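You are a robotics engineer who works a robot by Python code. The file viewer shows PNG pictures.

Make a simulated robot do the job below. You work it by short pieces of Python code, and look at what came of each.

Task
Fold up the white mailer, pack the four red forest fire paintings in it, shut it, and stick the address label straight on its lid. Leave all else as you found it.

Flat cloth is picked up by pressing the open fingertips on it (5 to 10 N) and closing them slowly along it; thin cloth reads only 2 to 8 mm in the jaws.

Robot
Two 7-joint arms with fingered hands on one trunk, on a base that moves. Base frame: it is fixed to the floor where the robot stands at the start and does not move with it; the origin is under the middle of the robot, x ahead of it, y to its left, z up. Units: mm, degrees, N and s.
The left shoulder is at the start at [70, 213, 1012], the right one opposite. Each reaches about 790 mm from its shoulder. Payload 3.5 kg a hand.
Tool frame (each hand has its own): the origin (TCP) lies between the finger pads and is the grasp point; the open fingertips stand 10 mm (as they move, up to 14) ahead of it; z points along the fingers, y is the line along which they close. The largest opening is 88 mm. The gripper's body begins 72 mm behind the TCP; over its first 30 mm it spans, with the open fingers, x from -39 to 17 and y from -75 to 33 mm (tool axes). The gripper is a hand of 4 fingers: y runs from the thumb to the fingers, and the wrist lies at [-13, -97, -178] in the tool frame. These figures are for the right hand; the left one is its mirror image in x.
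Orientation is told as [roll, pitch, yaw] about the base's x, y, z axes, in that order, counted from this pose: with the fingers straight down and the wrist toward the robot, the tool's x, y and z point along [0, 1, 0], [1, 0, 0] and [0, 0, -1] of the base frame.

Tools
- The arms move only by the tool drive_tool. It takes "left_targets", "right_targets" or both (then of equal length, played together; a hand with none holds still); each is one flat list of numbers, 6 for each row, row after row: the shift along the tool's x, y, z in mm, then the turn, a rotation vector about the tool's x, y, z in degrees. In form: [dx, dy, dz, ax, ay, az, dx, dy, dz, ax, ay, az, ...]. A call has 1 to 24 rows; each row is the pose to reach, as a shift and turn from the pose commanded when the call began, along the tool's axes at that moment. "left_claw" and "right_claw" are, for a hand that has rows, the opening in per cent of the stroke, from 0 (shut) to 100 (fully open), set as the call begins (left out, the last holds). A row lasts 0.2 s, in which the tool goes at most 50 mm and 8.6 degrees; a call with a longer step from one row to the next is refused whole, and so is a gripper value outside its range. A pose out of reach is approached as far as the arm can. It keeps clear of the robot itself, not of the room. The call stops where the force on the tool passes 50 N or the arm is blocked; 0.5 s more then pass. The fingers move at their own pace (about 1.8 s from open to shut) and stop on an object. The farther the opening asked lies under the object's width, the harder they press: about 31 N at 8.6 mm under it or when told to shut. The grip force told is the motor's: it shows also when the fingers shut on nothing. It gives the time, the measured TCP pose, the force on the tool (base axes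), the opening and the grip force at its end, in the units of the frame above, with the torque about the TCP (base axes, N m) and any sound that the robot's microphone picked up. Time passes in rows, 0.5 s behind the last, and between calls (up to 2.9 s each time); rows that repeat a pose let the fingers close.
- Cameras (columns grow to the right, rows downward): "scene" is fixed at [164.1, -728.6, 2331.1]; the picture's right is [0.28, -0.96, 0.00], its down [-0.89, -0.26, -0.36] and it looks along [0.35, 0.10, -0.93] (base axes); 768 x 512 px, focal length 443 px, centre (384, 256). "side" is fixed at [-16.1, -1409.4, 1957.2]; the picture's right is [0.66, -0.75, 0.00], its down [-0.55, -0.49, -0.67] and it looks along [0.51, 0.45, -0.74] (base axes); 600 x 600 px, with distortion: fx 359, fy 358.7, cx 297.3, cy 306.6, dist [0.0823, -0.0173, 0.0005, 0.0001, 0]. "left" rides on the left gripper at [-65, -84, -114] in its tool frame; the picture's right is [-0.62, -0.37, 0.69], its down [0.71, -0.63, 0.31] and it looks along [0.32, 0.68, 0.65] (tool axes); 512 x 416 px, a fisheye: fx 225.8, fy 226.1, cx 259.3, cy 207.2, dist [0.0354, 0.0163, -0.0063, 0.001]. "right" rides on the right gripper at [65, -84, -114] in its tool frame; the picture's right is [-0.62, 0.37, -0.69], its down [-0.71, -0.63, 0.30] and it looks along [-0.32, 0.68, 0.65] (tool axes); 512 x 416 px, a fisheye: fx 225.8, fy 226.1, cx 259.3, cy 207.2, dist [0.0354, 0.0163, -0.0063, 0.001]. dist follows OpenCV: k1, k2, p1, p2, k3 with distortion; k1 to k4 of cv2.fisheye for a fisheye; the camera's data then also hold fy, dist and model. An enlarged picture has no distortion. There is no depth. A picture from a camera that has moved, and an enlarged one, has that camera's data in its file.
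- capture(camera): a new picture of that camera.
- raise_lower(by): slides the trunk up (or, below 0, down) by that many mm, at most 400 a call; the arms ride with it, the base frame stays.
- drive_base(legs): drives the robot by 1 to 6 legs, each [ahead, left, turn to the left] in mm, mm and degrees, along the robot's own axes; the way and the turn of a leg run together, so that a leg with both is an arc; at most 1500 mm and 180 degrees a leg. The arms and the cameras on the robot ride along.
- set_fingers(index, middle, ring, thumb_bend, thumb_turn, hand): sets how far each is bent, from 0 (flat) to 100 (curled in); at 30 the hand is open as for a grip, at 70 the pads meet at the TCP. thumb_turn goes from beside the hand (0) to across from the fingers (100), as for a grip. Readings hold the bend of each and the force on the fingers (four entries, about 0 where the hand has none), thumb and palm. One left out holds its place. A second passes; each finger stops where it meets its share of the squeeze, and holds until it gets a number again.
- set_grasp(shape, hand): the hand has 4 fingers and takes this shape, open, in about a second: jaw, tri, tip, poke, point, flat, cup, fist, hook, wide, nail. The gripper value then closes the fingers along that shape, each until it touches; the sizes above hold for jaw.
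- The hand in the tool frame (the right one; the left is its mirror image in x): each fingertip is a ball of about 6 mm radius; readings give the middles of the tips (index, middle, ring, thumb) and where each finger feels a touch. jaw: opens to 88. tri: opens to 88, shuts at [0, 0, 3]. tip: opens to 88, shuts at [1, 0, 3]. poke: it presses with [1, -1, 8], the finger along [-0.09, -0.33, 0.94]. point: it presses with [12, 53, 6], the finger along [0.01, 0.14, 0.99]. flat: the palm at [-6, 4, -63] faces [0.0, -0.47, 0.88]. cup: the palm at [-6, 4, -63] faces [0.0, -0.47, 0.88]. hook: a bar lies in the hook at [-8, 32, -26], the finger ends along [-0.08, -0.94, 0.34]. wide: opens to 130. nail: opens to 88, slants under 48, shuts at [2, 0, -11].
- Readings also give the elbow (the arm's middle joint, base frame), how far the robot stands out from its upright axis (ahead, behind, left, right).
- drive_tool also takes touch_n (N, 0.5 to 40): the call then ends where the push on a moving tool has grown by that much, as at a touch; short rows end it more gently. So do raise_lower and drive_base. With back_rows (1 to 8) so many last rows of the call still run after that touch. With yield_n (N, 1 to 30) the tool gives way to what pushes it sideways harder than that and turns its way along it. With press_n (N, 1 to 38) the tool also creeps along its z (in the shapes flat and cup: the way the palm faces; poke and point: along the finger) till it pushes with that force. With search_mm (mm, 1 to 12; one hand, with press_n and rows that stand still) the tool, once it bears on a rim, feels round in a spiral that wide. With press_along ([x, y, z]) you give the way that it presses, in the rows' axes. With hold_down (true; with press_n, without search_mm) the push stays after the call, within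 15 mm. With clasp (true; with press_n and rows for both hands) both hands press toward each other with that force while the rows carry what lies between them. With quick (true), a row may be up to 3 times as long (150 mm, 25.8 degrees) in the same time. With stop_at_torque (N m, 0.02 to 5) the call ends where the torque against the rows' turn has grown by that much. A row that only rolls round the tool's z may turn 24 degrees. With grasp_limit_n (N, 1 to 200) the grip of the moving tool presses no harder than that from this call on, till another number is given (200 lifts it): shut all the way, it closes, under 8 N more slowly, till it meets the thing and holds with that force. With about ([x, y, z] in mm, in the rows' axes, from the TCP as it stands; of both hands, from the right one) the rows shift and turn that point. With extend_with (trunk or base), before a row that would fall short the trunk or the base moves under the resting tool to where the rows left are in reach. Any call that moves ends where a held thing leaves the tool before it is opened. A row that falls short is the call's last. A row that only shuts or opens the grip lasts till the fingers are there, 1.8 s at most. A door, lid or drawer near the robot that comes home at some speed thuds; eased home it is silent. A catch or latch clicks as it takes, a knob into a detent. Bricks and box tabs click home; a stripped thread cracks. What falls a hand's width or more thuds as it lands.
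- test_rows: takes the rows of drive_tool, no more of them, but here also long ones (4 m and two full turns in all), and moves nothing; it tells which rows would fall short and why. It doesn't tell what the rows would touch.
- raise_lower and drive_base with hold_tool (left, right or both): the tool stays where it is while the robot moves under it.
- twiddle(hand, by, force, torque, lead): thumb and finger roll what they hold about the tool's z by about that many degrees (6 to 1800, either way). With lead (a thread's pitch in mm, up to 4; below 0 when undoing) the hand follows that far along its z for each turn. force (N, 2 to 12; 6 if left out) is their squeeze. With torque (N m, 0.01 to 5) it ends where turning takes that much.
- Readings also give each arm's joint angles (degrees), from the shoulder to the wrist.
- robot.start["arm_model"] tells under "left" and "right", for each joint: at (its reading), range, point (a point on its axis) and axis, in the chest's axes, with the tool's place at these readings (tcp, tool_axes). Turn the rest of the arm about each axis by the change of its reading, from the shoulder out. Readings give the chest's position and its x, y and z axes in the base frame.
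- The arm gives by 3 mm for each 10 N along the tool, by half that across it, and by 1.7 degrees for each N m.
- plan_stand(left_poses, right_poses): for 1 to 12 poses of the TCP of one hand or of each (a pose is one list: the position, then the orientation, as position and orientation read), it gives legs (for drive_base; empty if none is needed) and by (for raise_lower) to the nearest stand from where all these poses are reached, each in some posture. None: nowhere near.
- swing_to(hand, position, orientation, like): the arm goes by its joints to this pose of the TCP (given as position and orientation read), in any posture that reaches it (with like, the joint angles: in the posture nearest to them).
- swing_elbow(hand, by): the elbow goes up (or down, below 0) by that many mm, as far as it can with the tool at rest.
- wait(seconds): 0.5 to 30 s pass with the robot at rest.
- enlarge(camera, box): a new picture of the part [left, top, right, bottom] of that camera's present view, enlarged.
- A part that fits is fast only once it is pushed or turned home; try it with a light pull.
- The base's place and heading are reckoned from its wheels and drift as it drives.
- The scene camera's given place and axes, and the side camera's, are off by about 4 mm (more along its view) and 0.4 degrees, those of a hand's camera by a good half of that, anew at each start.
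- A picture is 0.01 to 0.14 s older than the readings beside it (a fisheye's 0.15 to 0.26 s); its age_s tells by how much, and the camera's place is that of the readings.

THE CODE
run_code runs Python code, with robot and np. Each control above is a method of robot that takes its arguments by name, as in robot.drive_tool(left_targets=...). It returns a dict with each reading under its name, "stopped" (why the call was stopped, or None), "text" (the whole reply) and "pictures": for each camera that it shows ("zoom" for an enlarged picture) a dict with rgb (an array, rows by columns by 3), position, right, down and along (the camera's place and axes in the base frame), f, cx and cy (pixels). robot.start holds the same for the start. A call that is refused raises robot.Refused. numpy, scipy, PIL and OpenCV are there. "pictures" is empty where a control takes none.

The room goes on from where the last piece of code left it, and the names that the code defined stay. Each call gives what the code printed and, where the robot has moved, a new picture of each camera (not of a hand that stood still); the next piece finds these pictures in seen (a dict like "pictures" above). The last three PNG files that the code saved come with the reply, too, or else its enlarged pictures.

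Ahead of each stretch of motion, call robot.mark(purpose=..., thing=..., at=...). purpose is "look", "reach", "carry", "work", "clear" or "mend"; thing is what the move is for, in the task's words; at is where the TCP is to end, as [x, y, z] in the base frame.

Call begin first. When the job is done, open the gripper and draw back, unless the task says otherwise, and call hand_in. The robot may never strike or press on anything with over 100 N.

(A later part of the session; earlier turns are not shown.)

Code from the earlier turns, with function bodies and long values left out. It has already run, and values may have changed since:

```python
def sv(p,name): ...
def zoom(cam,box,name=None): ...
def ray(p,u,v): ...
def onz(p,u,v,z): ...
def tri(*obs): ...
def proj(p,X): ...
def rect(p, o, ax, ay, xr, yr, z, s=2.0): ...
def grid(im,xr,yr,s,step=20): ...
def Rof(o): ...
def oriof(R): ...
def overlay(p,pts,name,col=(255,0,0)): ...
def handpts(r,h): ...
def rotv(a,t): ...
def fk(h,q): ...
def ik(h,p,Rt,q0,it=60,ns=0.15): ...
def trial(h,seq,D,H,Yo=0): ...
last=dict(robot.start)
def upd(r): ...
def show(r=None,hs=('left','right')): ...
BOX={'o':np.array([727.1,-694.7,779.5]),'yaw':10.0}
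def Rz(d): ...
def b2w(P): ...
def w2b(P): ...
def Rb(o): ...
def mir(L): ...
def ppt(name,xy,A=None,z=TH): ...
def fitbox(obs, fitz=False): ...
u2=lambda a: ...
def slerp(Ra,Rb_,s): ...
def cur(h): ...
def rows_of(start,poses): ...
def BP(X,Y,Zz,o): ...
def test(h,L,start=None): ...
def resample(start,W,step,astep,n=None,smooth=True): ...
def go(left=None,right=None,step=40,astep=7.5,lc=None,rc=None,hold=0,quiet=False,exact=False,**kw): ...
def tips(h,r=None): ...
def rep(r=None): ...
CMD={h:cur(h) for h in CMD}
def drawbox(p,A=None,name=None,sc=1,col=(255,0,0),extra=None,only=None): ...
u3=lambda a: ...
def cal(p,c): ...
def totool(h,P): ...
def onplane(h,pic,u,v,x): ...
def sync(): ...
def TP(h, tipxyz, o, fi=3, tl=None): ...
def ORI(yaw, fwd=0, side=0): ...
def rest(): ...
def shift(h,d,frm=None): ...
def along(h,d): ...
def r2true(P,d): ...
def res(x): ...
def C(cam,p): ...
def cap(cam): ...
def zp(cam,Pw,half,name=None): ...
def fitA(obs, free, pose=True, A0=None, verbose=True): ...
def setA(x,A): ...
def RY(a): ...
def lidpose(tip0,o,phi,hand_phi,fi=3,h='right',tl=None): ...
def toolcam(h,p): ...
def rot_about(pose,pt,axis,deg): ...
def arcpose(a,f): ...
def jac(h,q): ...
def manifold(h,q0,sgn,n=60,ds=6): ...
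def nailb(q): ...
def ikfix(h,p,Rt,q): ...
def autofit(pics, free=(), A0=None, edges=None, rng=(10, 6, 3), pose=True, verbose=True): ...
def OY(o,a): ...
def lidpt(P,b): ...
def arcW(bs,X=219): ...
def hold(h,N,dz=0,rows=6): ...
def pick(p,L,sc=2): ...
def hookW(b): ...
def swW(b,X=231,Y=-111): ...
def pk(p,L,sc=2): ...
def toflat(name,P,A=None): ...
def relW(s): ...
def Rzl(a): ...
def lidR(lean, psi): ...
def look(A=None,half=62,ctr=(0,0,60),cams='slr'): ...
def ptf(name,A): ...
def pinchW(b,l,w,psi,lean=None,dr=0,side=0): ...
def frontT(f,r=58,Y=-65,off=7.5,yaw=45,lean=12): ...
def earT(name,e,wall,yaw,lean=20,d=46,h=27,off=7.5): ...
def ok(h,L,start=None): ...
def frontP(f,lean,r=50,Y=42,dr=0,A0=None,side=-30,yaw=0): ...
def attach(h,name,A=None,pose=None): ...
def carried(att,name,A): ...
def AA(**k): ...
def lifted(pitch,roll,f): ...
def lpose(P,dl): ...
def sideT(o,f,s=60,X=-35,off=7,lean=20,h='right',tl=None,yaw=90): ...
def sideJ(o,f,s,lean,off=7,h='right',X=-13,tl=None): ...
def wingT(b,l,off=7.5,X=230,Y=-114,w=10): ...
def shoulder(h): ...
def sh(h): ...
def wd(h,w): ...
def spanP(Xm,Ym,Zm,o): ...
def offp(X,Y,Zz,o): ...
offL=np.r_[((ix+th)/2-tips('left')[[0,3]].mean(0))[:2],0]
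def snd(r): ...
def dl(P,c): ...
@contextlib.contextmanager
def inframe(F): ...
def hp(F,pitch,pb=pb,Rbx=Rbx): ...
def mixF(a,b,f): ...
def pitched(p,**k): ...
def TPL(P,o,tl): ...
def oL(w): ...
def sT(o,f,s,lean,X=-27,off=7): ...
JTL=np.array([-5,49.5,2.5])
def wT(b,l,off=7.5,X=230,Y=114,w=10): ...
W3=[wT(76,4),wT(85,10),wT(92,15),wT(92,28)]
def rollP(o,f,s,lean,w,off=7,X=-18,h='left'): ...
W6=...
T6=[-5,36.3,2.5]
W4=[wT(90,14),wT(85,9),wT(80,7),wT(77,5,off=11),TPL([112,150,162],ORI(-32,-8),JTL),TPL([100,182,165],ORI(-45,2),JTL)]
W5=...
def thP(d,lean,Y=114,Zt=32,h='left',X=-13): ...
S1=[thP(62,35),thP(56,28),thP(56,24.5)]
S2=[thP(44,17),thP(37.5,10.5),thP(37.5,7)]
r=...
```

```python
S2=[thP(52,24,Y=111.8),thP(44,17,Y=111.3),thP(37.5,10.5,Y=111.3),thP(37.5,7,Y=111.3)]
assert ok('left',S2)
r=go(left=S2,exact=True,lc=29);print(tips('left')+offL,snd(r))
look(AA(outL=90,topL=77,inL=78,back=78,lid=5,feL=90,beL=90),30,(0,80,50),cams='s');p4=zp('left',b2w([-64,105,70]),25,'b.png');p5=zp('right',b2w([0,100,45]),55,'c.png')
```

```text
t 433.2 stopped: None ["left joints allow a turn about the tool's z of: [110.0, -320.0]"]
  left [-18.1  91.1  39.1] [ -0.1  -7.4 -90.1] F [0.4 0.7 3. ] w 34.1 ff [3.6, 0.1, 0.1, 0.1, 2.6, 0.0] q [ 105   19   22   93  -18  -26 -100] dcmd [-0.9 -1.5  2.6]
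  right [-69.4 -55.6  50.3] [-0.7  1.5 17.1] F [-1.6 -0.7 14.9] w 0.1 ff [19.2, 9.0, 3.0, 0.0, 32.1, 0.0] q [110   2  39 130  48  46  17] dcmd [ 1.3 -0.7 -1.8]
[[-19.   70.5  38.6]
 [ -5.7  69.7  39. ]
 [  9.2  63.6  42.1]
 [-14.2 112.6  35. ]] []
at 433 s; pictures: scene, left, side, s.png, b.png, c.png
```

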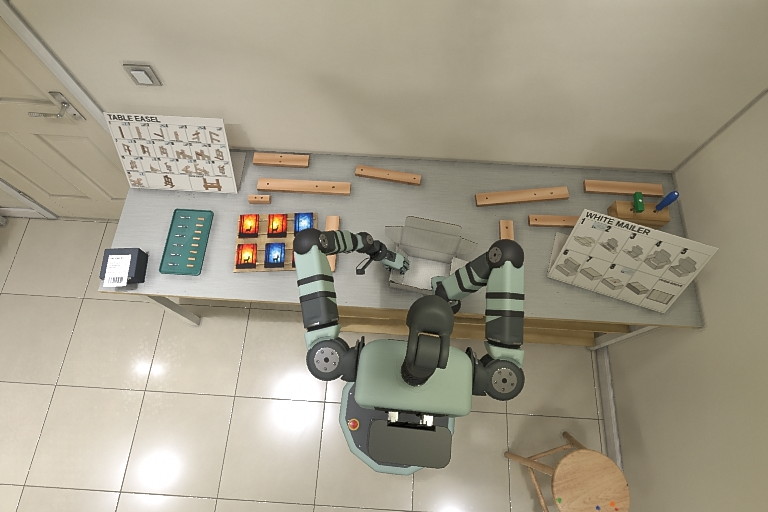

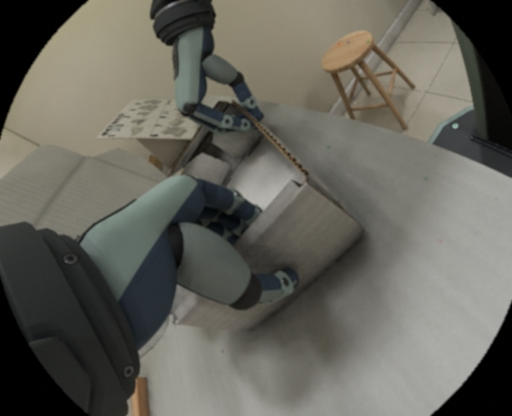

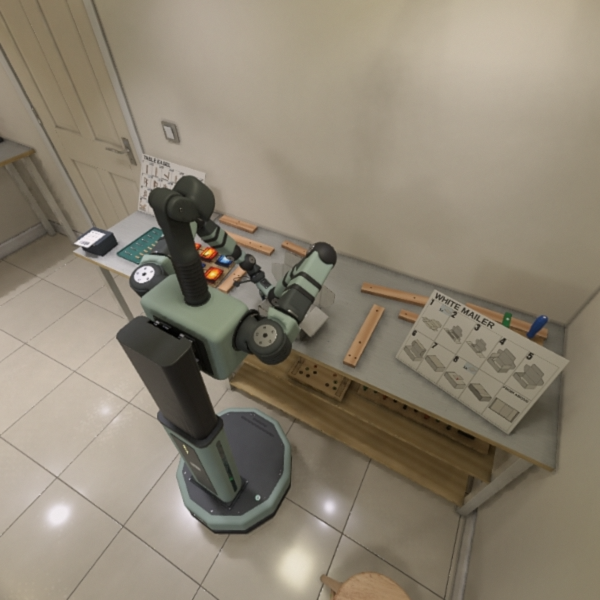

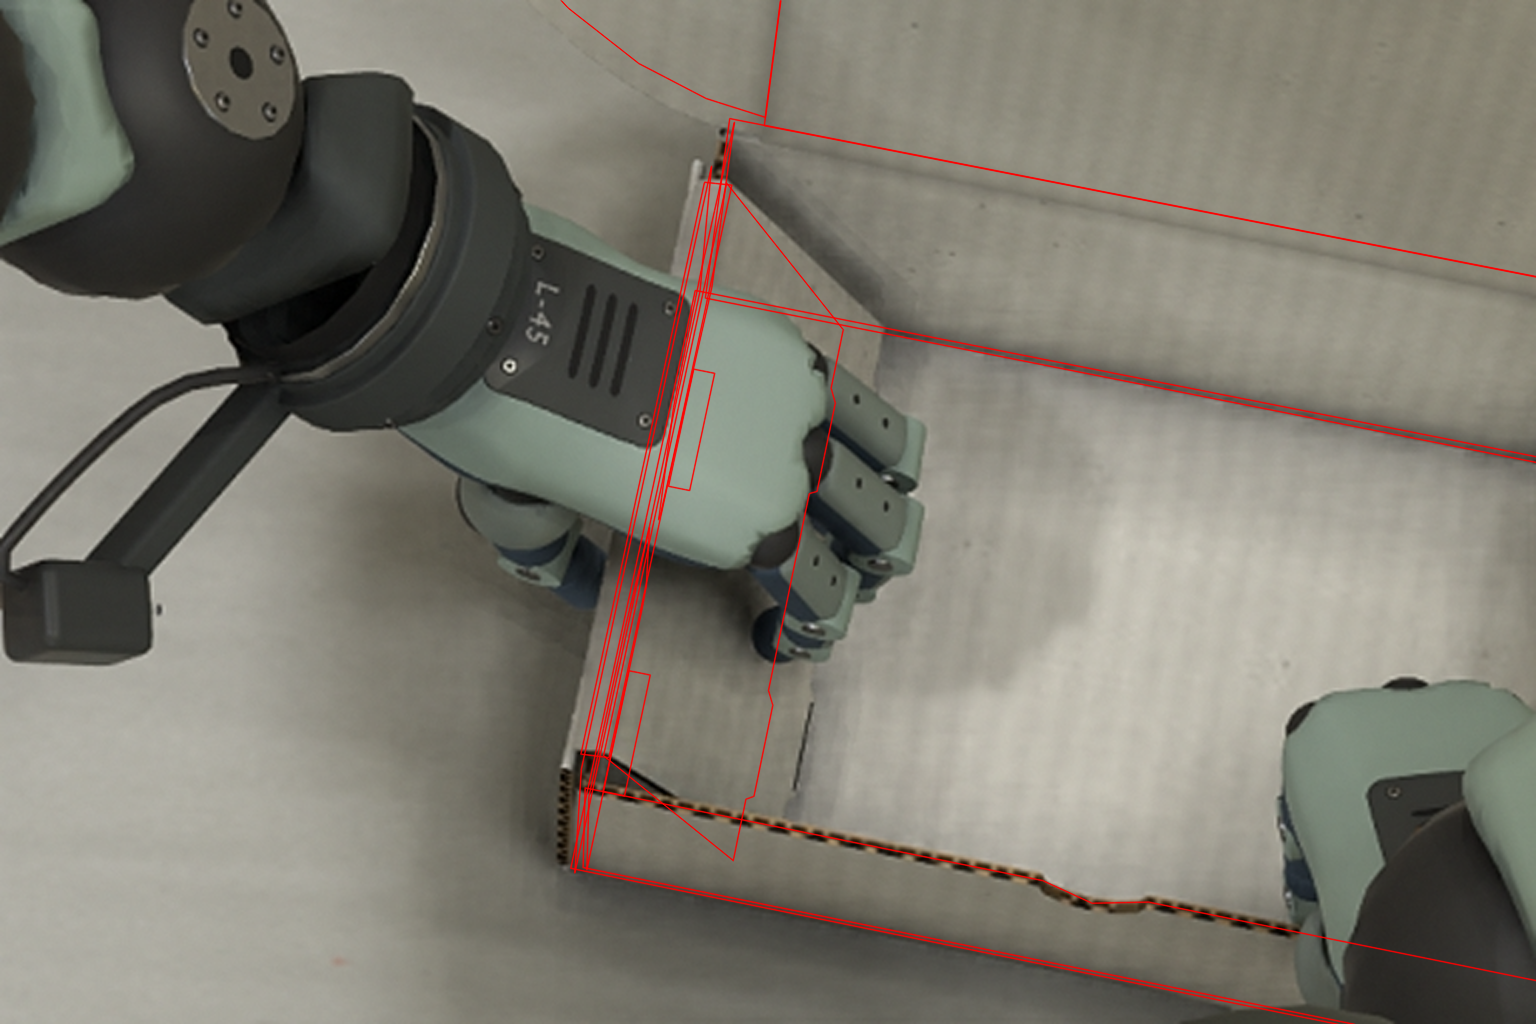

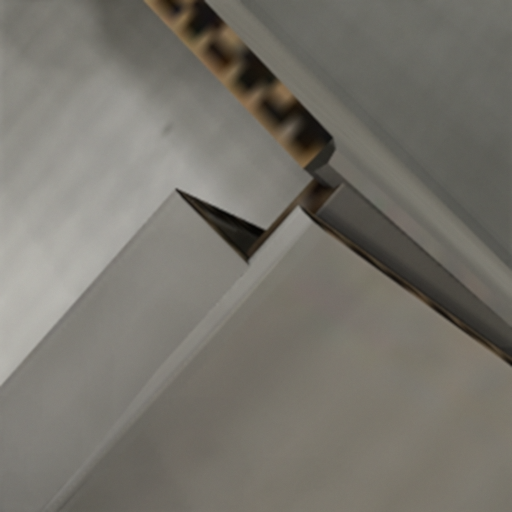

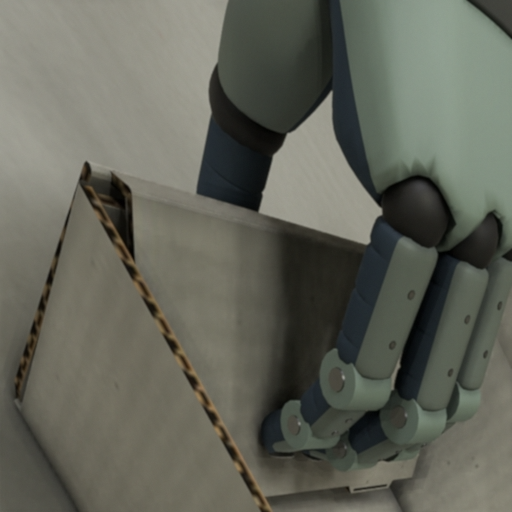

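```python
def stripvec(p,S,o=89):
    sy=1 if S=='L' else -1
    for t in (30,40,50,60,70,80,90):
        A=AA(**{'out'+S:o,'top'+S:t})
        uv=proj(p,b2w(ppt('top'+S,[(-64.08,sy*177.94),(-64.08,sy*183.85),(-54,sy*177.94)],A,z=0)));a=uv[2]-uv[0];a/=np.linalg.norm(a);d=uv[1]-uv[0]
        print(t,uv[0].round(0),d.round(1),'perp',round(abs(a[0]*d[1]-a[1]*d[0]),1),'ang',round(np.degrees(np.arctan2(d[1],d[0])),1))
stripvec(p4,'L')
d=np.array([176-249,188-265.]);a=np.array([50-249,505-265.]);a/=np.linalg.norm(a);print(d,abs(a[0]*d[1]-a[1]*d[0]),np.degrees(np.arctan2(d[1],d[0])))
for t in (40,60,80):
    print(t,proj(p5,b2w(ppt('topL',[(-64.08,177.94),(-64.08,183.85)],AA(outL=89,topL=t),z=0))).round(0))
p6=zp('right',b2w([-64,105,68]),12,'c.png')
for t in (40,60,80):
    uv=proj(p6,b2w(ppt('topL',[(-64.08,177.94),(-64.08,183.85)],AA(outL=89,topL=t),z=0)));print(t,uv.round(0),uv[1]-uv[0])
```

```text
30 [268. 293.] [-83.6 -69.4] perp 108.5 ang -140.3
40 [265. 291.] [-82.9 -72.6] perp 110.1 ang -138.8
50 [263. 289.] [-79.6 -73.5] perp 108.3 ang -137.3
60 [260. 287.] [-73.9 -72.2] perp 103.3 ang -135.7
70 [258. 284.] [-66.2 -68.7] perp 95.2 ang -133.9
80 [256. 282.] [-56.5 -63.2] perp 84.4 ang -131.8
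90 [255. 281.] [-45.4 -55.9] perp 71.2 ang -129.1
[-73. -77.] 105.34342972796134 -133.47247455778708
40 [[101. 126.]
 [119. 123.]]
60 [[102. 126.]
 [121. 137.]]
80 [[103. 127.]
 [121. 151.]]
40 [[250. 149.]
 [305. 138.]] [ 54.9 -10.5]
60 [[254. 150.]
 [312. 183.]] [57.9 33.6]
80 [[257. 153.]
 [311. 226.]] [53.9 72.8]
at 433 s; pictures: c.png
```

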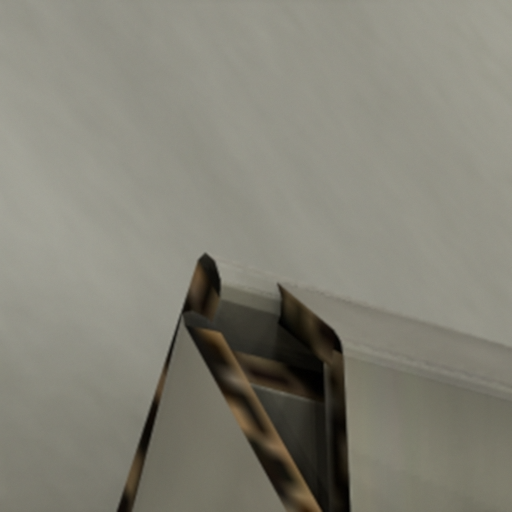

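```python
S3=[thP(38,4,Y=111.3),thP(30,1,Y=111.3),thP(23,0,Y=111.3),thP(20,0,Y=111.5),thP(20,0,Y=111.5),thP(20,0,Y=111.5)]
assert ok('left',S3)
r=go(left=S3,exact=True,lc=0,grasp_limit_n=10);print(tips('left')+offL,snd(r),r.get('left_touch'))
p1=zp('scene',b2w([-20,100,35]),20,'a.png');p4=zp('left',b2w([-64,105,70]),25,'b.png');p6=zp('right',b2w([-10,102,40]),45,'c.png')
```

```text
t 434.7 stopped: None ["left joints allow a turn about the tool's z of: [100.0, -130.0]"]
  left [-16.   98.3  36.9] [  0.1  -0.4 -90.2] F [-0.3 -5.7  1.9] w 25.7 ff [7.5, 2.5, 0.0, 0.0, 4.1, 0.1] q [108  15  20  95 -14 -23 -98] dcmd [ 1.1 -2.9  2.6]
  right [-69.4 -55.7  50.4] [-0.5  1.4 17.2] F [-1.8  1.3 13.6] w 0.1 ff [19.2, 9.2, 3.1, 0.0, 31.8, 0.0] q [110   2  39 130  48  46  17] dcmd [ 1.3 -0.8 -1.7]
[[-16.3  79.4  34.5]
 [ -3.   79.4  34.2]
 [ 11.9  77.5  36.9]
 [-11.6 113.7  35.7]] [] [[-5.0, 15.3, 5.0], [8.5, 15.7, 4.6], None, [0.1, -11.5, 1.2]]
at 435 s; pictures: scene, left, side, a.png, b.png, c.png
```

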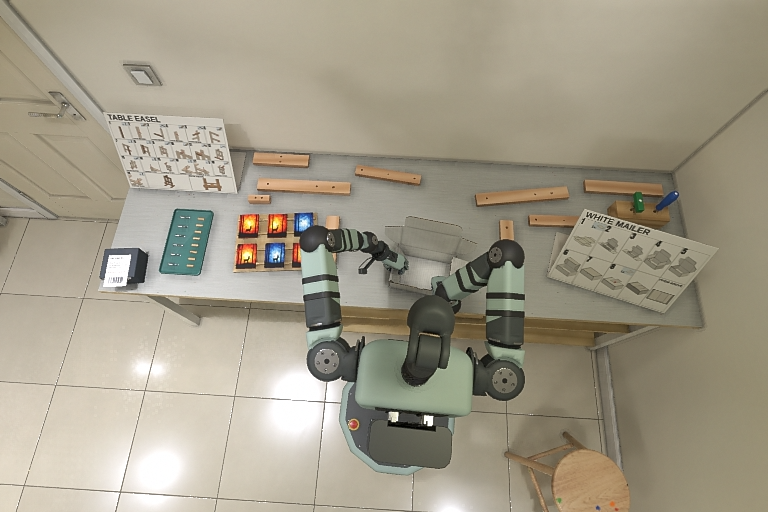

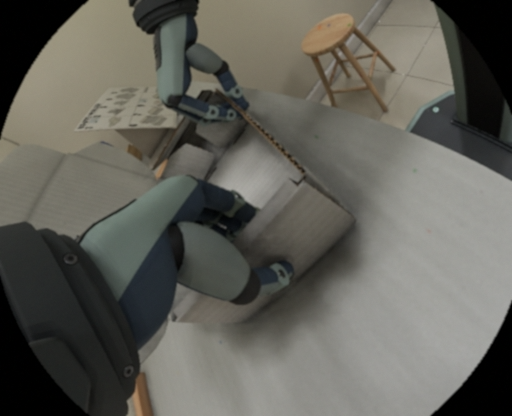

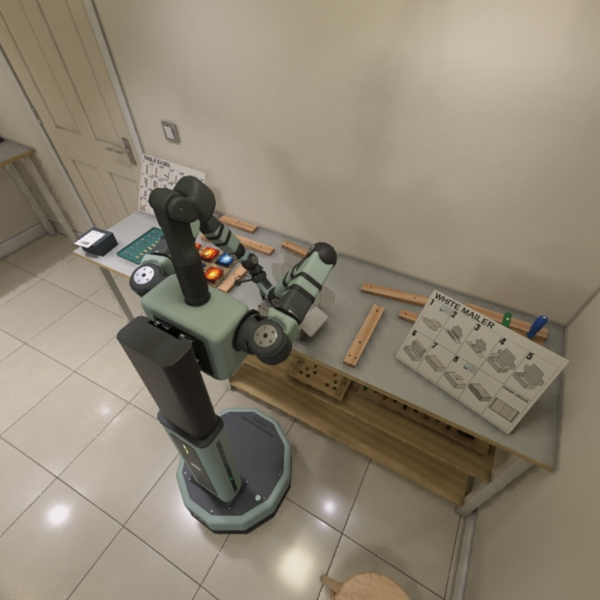

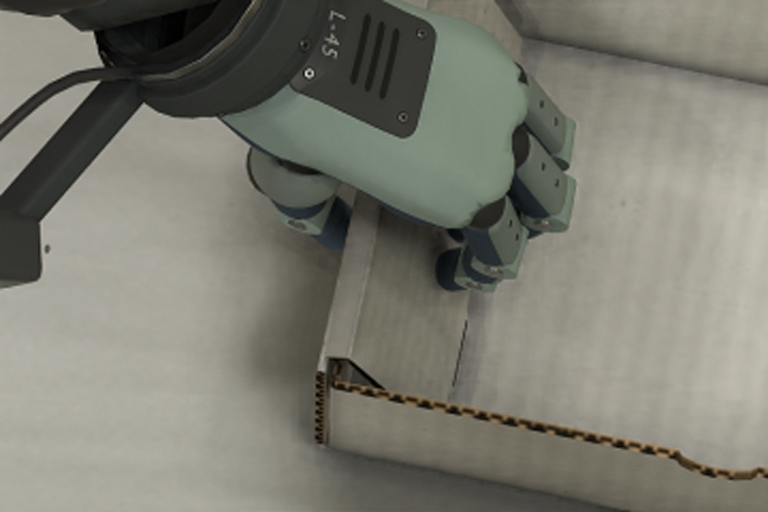

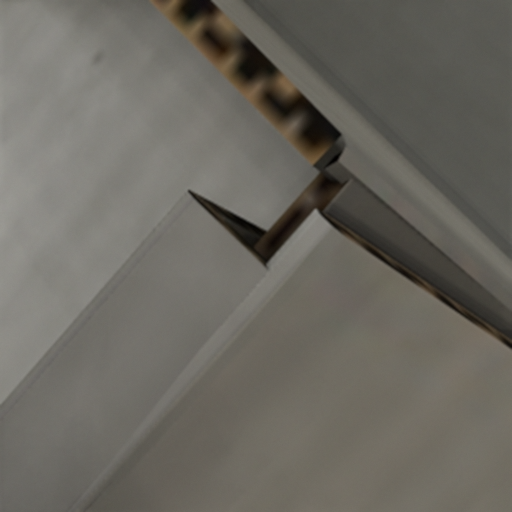

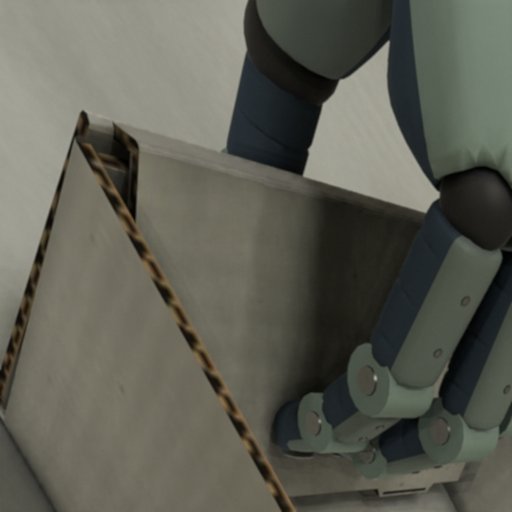

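```python
r=go(left=[CMD['left']]*10,exact=True,lc=0,grasp_limit_n=11,press_n=4,press_along=along('left',[0,-1,0]));print(tips('left')+offL,snd(r),r.get('left_touch'))
p1=zp('scene',b2w([-20,100,35]),20,'a.png');p4=zp('left',b2w([-64,105,70]),25,'b.png');p6=zp('right',b2w([-10,102,40]),45,'c.png')
```

```text
t 436.9 stopped: None ["left joints allow a turn about the tool's z of: [100.0, -120.0]"]
  left [-17.4  93.5  38.2] [  0.   -0.1 -89.8] F [-0.1  3.5  4.5] w 22.4 ff [5.0, 0.9, 0.5, 0.1, 10.1, 0.0] q [108  14  21  95 -13 -22 -98] dcmd [0. 0. 0.]
  right [-69.4 -55.6  50.3] [-0.5  1.5 17.1] F [-1.7 -0.8 15.5] w 0.1 ff [19.2, 9.1, 3.0, 0.0, 31.8, 0.0] q [110   2  39 130  48  46  17] dcmd [ 1.3 -0.7 -1.8]
[[-18.   79.3  35.2]
 [ -4.2  78.2  35.1]
 [  9.9  79.5  38.1]
 [-13.3 112.9  36.2]] [] [[-5.3, 11.4, 3.5], [9.0, 10.8, 4.5], [21.7, 10.3, 1.7], [-0.5, -15.1, 2.5]]
at 437 s; pictures: scene, left, side, a.png, b.png, c.png
```

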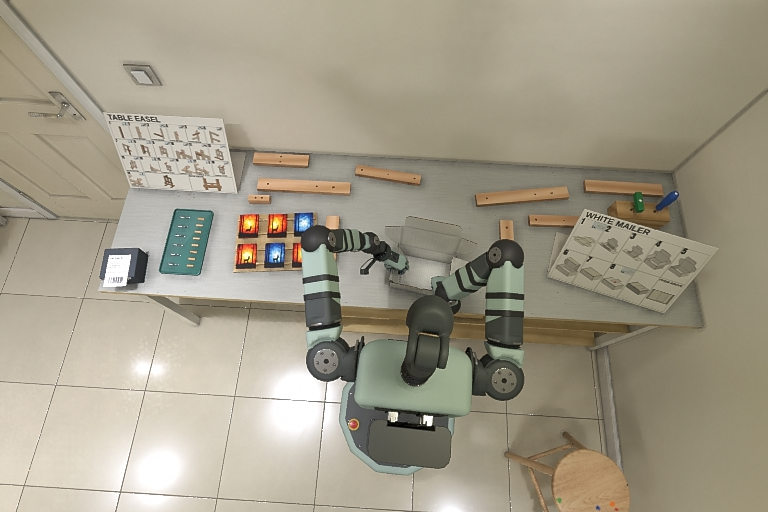

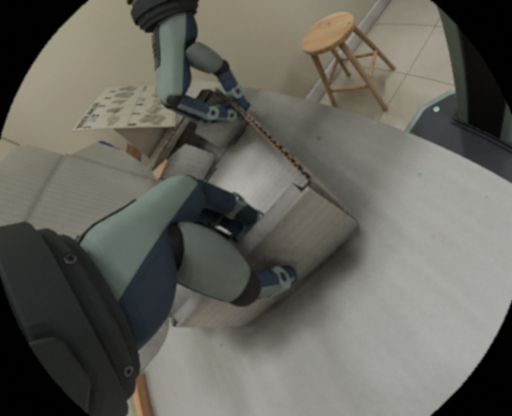

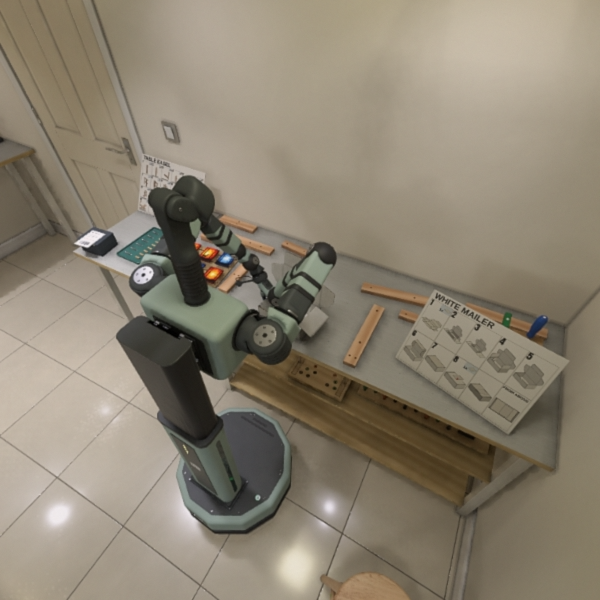

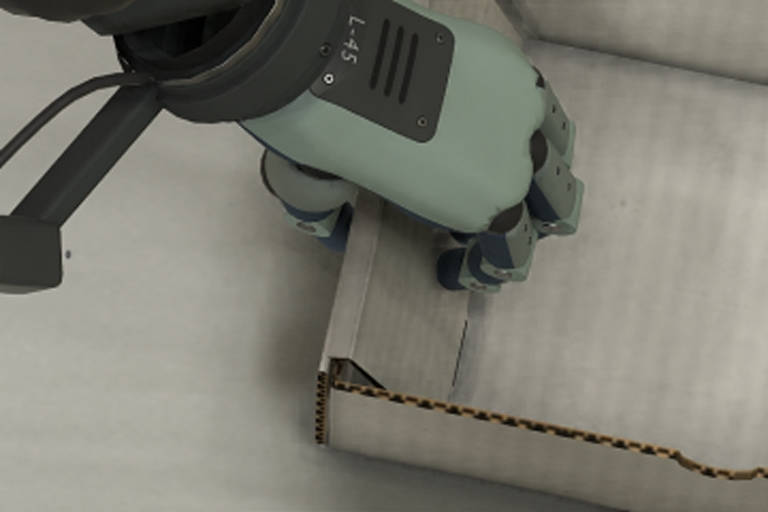

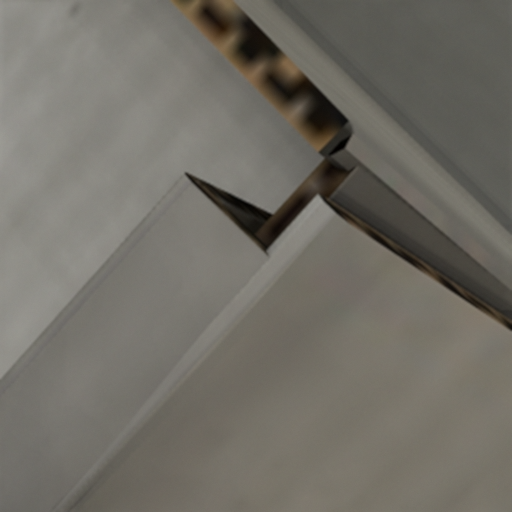

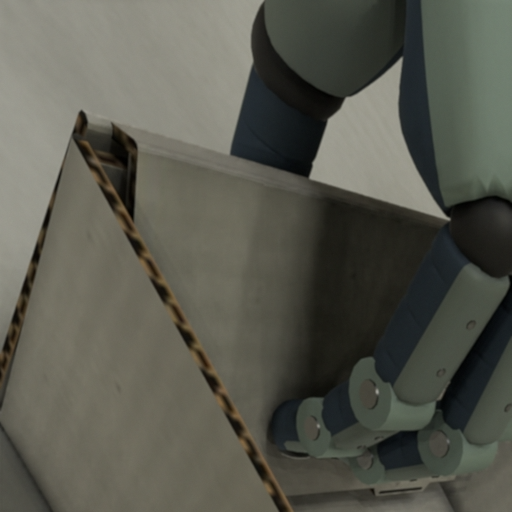

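```python
A=AA(outL=90,topL=72,inL=88,back=79,feL=90,beL=90)
p6=zp('right',b2w([35,85,15]),32);drawbox(p6,A,'c.png',2,only=['bottom','inL','back','beL'])
p1=zp('scene',b2w([0,90,35]),24);drawbox(p1,A,'a.png',2,only=['bottom','inL','outL','topL','back'])
p7=zp('side',b2w([20,90,35]),16);drawbox(p7,A,'d.png',2,only=['bottom','inL','back'])
print(ppt('inL',[(35,254.8),(35,251.4)],A,1),w2b(p6['position']),w2b(p1['position']))
```

```text
[[35.  77.6  6.6]
 [35.  78.7  9.8]] [-165.9  -15.6  166.6] [-538.1   38.6 1527.9]
at 437 s; pictures: c.png, a.png, d.png
```

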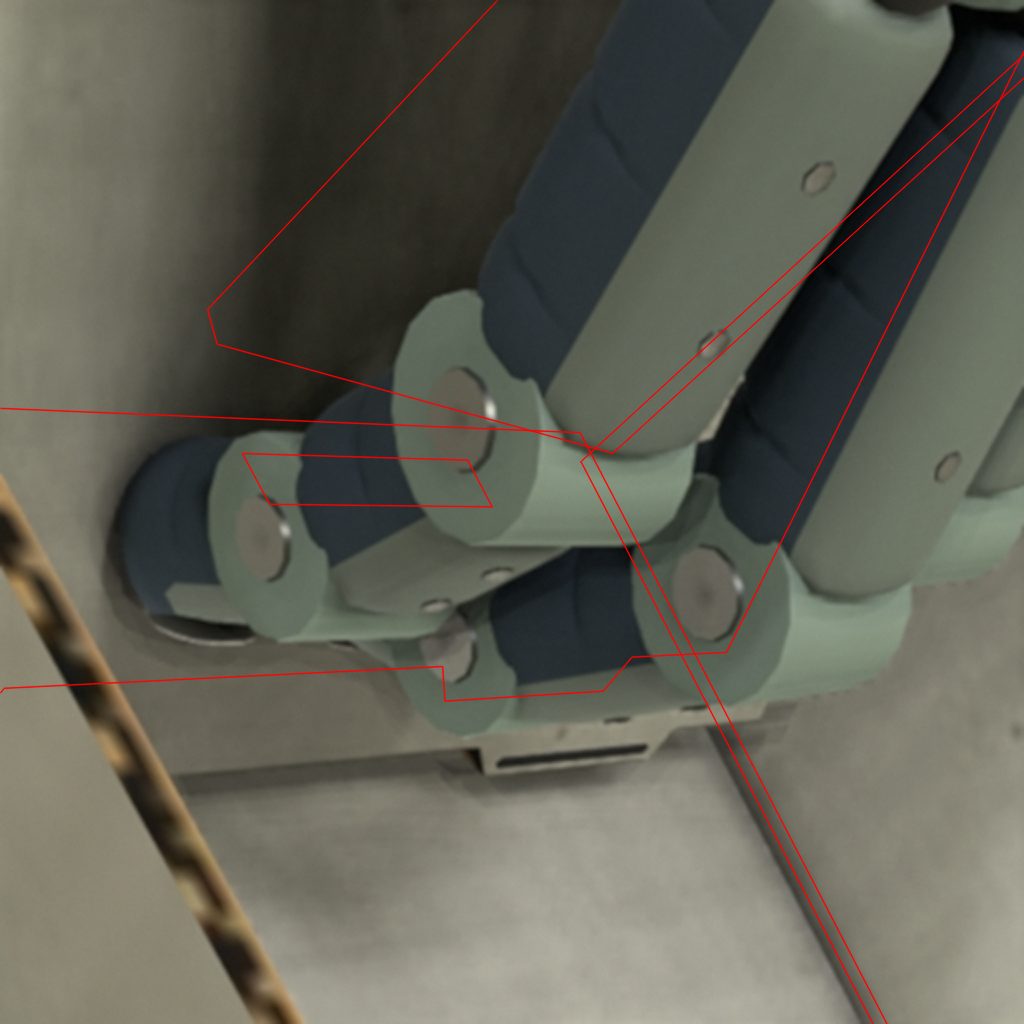

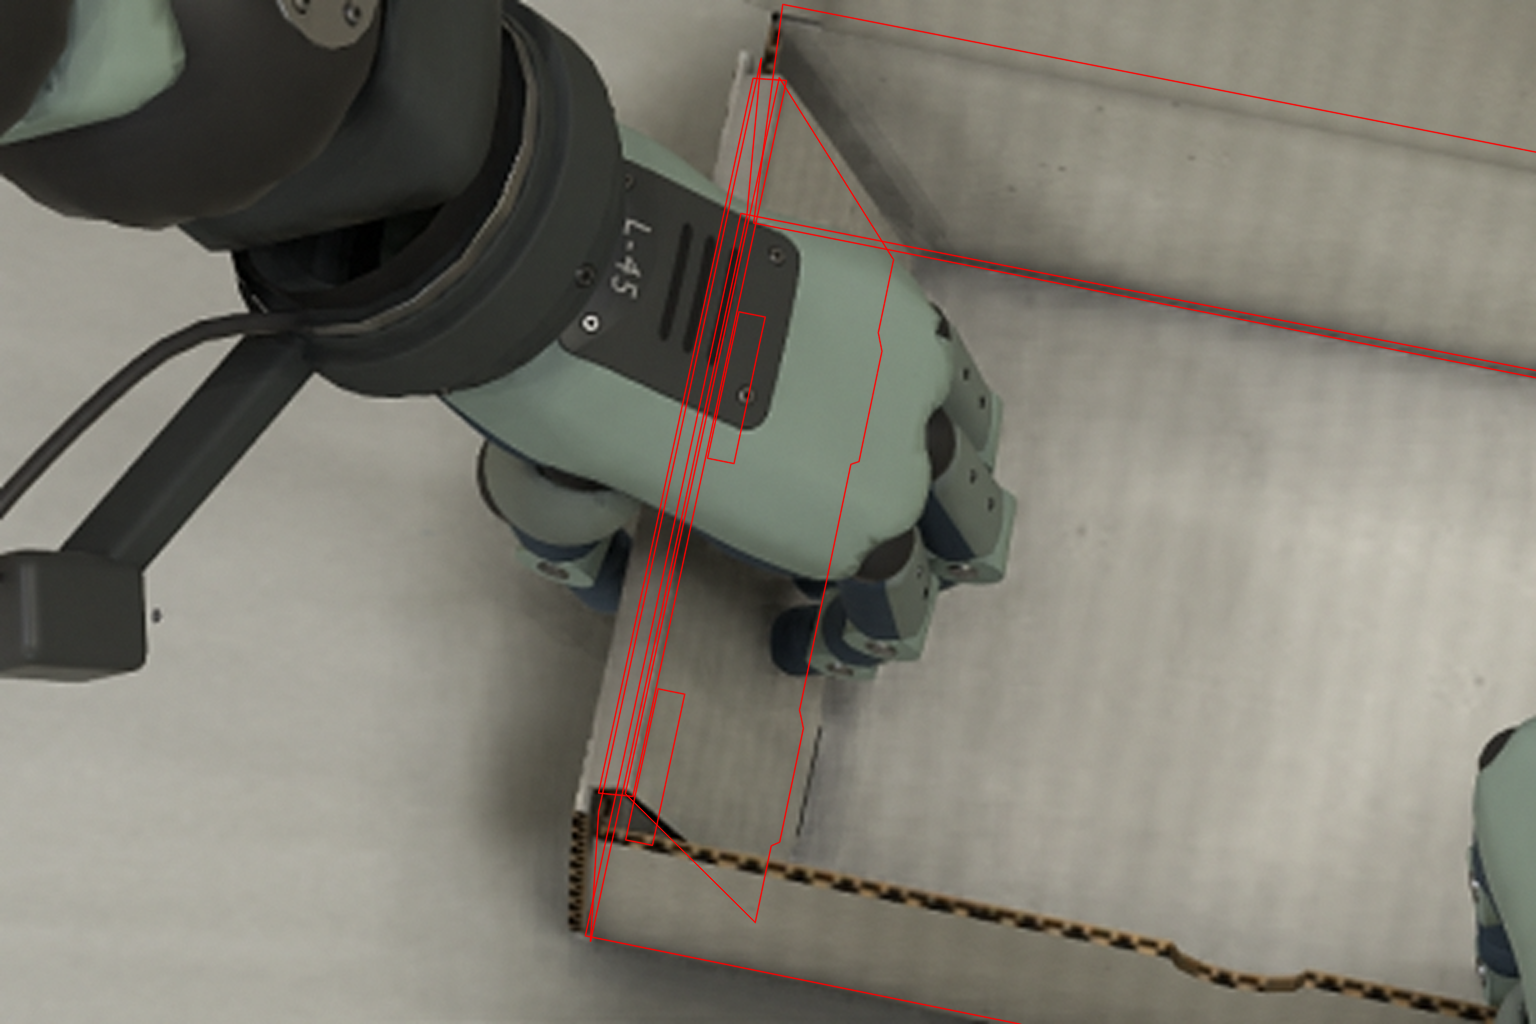

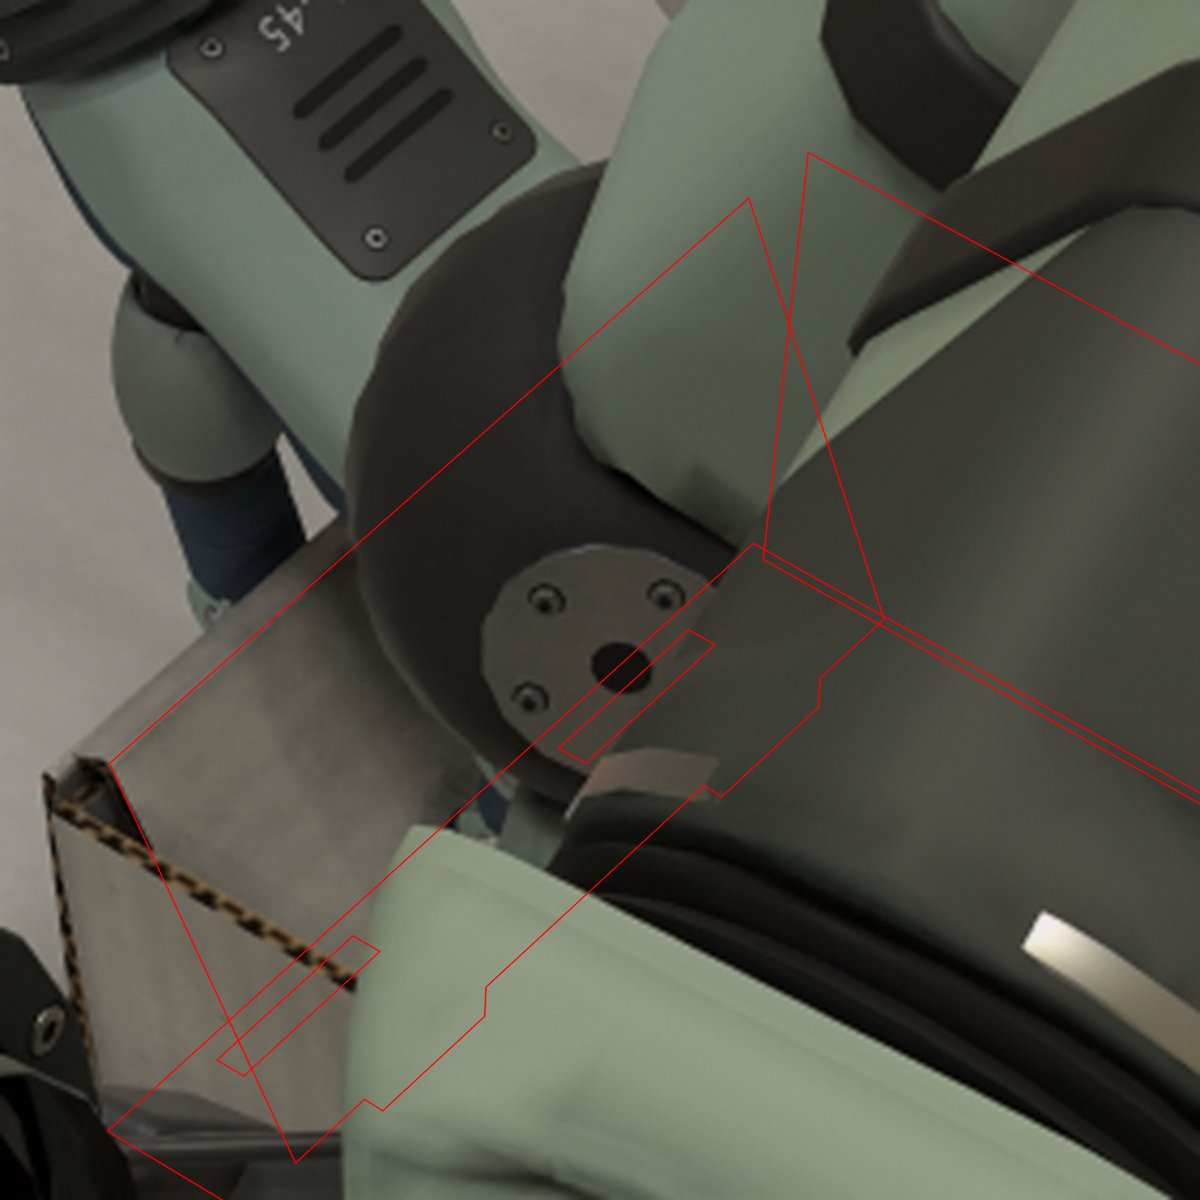

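```python
def uv_(v): v=np.array(v,float);return v/np.linalg.norm(v)
def pv(T,u,ad,d,h='left'):
    u=uv_(u);a=uv_(np.array(ad,float)-u*(u@np.array(ad,float)));R=Rz(BOX['yaw'])@np.c_[np.cross(u,a),u,a]
    return b2w(np.array(T,float)-(offL if h=='left' else 0))-R@np.array([0,-d/2,1.8]),R
def ln(l): l=np.radians(l);return (0,-np.cos(l),np.sin(l)),(0,-np.sin(l),-np.cos(l))
TY=112.8
Q1=[pv([-13,TY,38],*ln(8),42),pv([-13,TY,40],*ln(16),51),pv([-12,TY,42],*ln(24),61),pv([-12,TY,45],*ln(31),71),pv([-11,TY,47],*ln(36),81),pv([-11,TY,49],*ln(39),91),pv([-10,TY,50],(0.1,-0.72,0.68),(0.08,-0.67,-0.74),100)]
US=[((0.35,-0.5,0.79),(0.25,-0.68,-0.66)),((0.64,-0.08,0.76),(0.5,-0.62,-0.58)),((0.81,0.3,0.5),(0.5,-0.65,-0.52)),((0.91,0.34,0.23),(0.42,-0.75,-0.46)),((0.99,0.12,0.08),(0.18,-0.88,-0.43)),((0.985,-0.17,0.05),(-0.12,-0.9,-0.41))]
Q2=[pv([-8,TY,51],u,a,100) for u,a in US]
def chk(W,h='left'):
    m=1 if h=='left' else -1;o=offL if h=='left' else 0
    for w in W:
        f=lambda t:(w2b(w[0]+w[1]@np.array([m*t[0],t[1],t[2]],float))+o).round(0).tolist()
        print('ix',f([-5,50,2]),'rg',f([23,50,0]),'uln',f([39,-40,-90]),'wr',f([13,-97,-178]),'cam',f([-65,-84,-114]),wd(h,w))
chk(Q1[-1:]+Q2)
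print(ok('left',Q1+Q2),w2b(last['right_position']+Rof(last['right_orientation'])@[65,-84,-114]))
```

```text
ix [-5.0, 40.0, 118.0] rg [23.0, 45.0, 119.0] uln [22.0, 173.0, 123.0] wr [-16.0, 270.0, 149.0] cam [-87.0, 208.0, 112.0] 465
ix [23.0, 60.0, 131.0] rg [47.0, 74.0, 129.0] uln [4.0, 193.0, 109.0] wr [-65.0, 276.0, 120.0] cam [-111.0, 188.0, 101.0] 444
ix [54.0, 101.0, 129.0] rg [67.0, 124.0, 120.0] uln [-32.0, 200.0, 94.0] wr [-131.0, 241.0, 107.0] cam [-128.0, 139.0, 111.0] 400
ix [72.0, 139.0, 104.0] rg [76.0, 160.0, 86.0] uln [-44.0, 203.0, 76.0] wr [-144.0, 225.0, 110.0] cam [-112.0, 133.0, 138.0] 388
ix [83.0, 144.0, 78.0] rg [83.0, 160.0, 55.0] uln [-36.0, 208.0, 64.0] wr [-124.0, 243.0, 115.0] cam [-88.0, 157.0, 154.0] 399
ix [91.0, 122.0, 63.0] rg [91.0, 137.0, 39.0] uln [-10.0, 213.0, 57.0] wr [-80.0, 273.0, 114.0] cam [-59.0, 183.0, 157.0] 436
ix [90.0, 94.0, 60.0] rg [93.0, 107.0, 36.0] uln [19.0, 209.0, 54.0] wr [-29.0, 288.0, 111.0] cam [-33.0, 197.0, 156.0] 480
True [-166.2  -16.4  165.9]
at 437 s; pictures: scene, side
```

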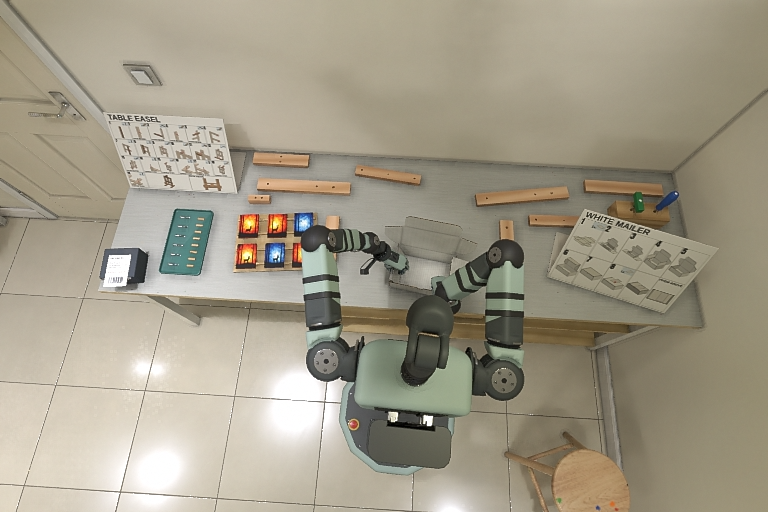

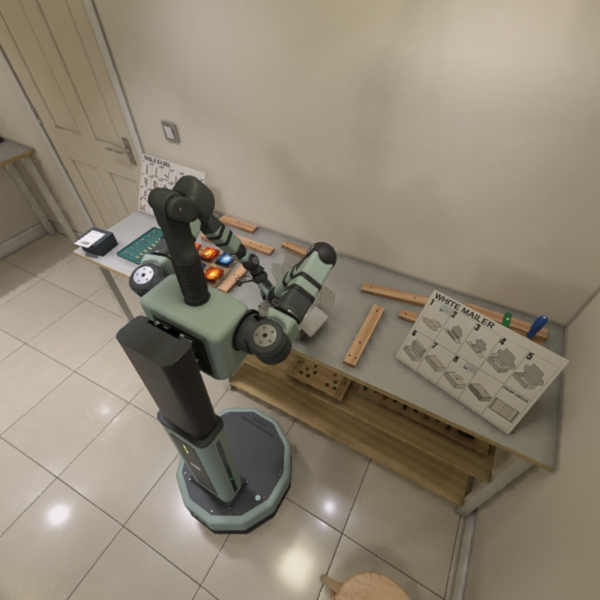

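```python
robot.mark(purpose='mend',thing='back wall of the mailer (stand it upright under the roll)',at=Q2[-1][0].tolist())
r=go(right=[CMD['right']]*3,exact=True,press_n=22,hold_down=True,press_along=along('right',[0,0,-1]),quiet=True)
r=go(left=Q1,exact=True,lc=100,grasp_limit_n=15)
if not r['stopped']:
    r=go(left=Q2[:5],step=40,astep=7.5)
print(tips('left')+offL,r.get('left_touch'))
look(AA(outL=89,topL=40,inL=42,back=78,lid=4,feL=90,beL=90),30,(30,90,50),cams='sl')
```

```text
t 439.6 stopped: None ["left joints allow a turn about the tool's z of: [130.0, -340.0]"]
  left [-8.8 76.3 84.1] [ -1.  -42.8 -82.1] F [0.7 0.7 0.6] w 78.0 ff [0.0, 0.0, 0.0, 0.0, 1.0, 0.0] q [ 84  36  38  84 -44 -38 -97] dcmd [ 0.4 -1.2 -1.3]
  right [-69.2 -55.6  48.8] [-0.7  1.3 17.1] F [-2.5 -1.7 21. ] w 0.1 ff [20.6, 8.7, 1.9, 0.1, 31.2, 0.0] q [110   2  39 130  48  46  17] dcmd [ 0.4 -0.1 -0.5]
t 443.4 stopped: None ["left joints allow a turn about the tool's z of: [100.0, -190.0]"]
  left [ 38.6 119.7  53.1] [-64.2  -4.6   6.7] F [ 0.5  2.6 -0.1] w 75.1 ff [0.1, 0.1, 0.0, 0.0, 2.7, 0.1] q [ 68  49  57  94 -30  -1 -39] dcmd [ 1.5 -0.4 -2.7]
  right [-68.1 -55.4  49.5] [-0.7  1.3 17.2] F [-1.  -1.8 20.3] w 0.1 ff [20.5, 9.2, 1.9, 0.1, 30.8, 0.0] q [110   2  39 130  48  47  17] dcmd [1.5 0.  0.2]
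[[ 92.2 122.3  60.4]
 [ 92.8 127.4  47. ]
 [ 93.2 135.4  35.9]
 [ -3.7 113.7  50. ]] [None, None, None, [-3.7, -49.9, 6.7]]
at 444 s; pictures: scene, left, side, s.png, l.png
```

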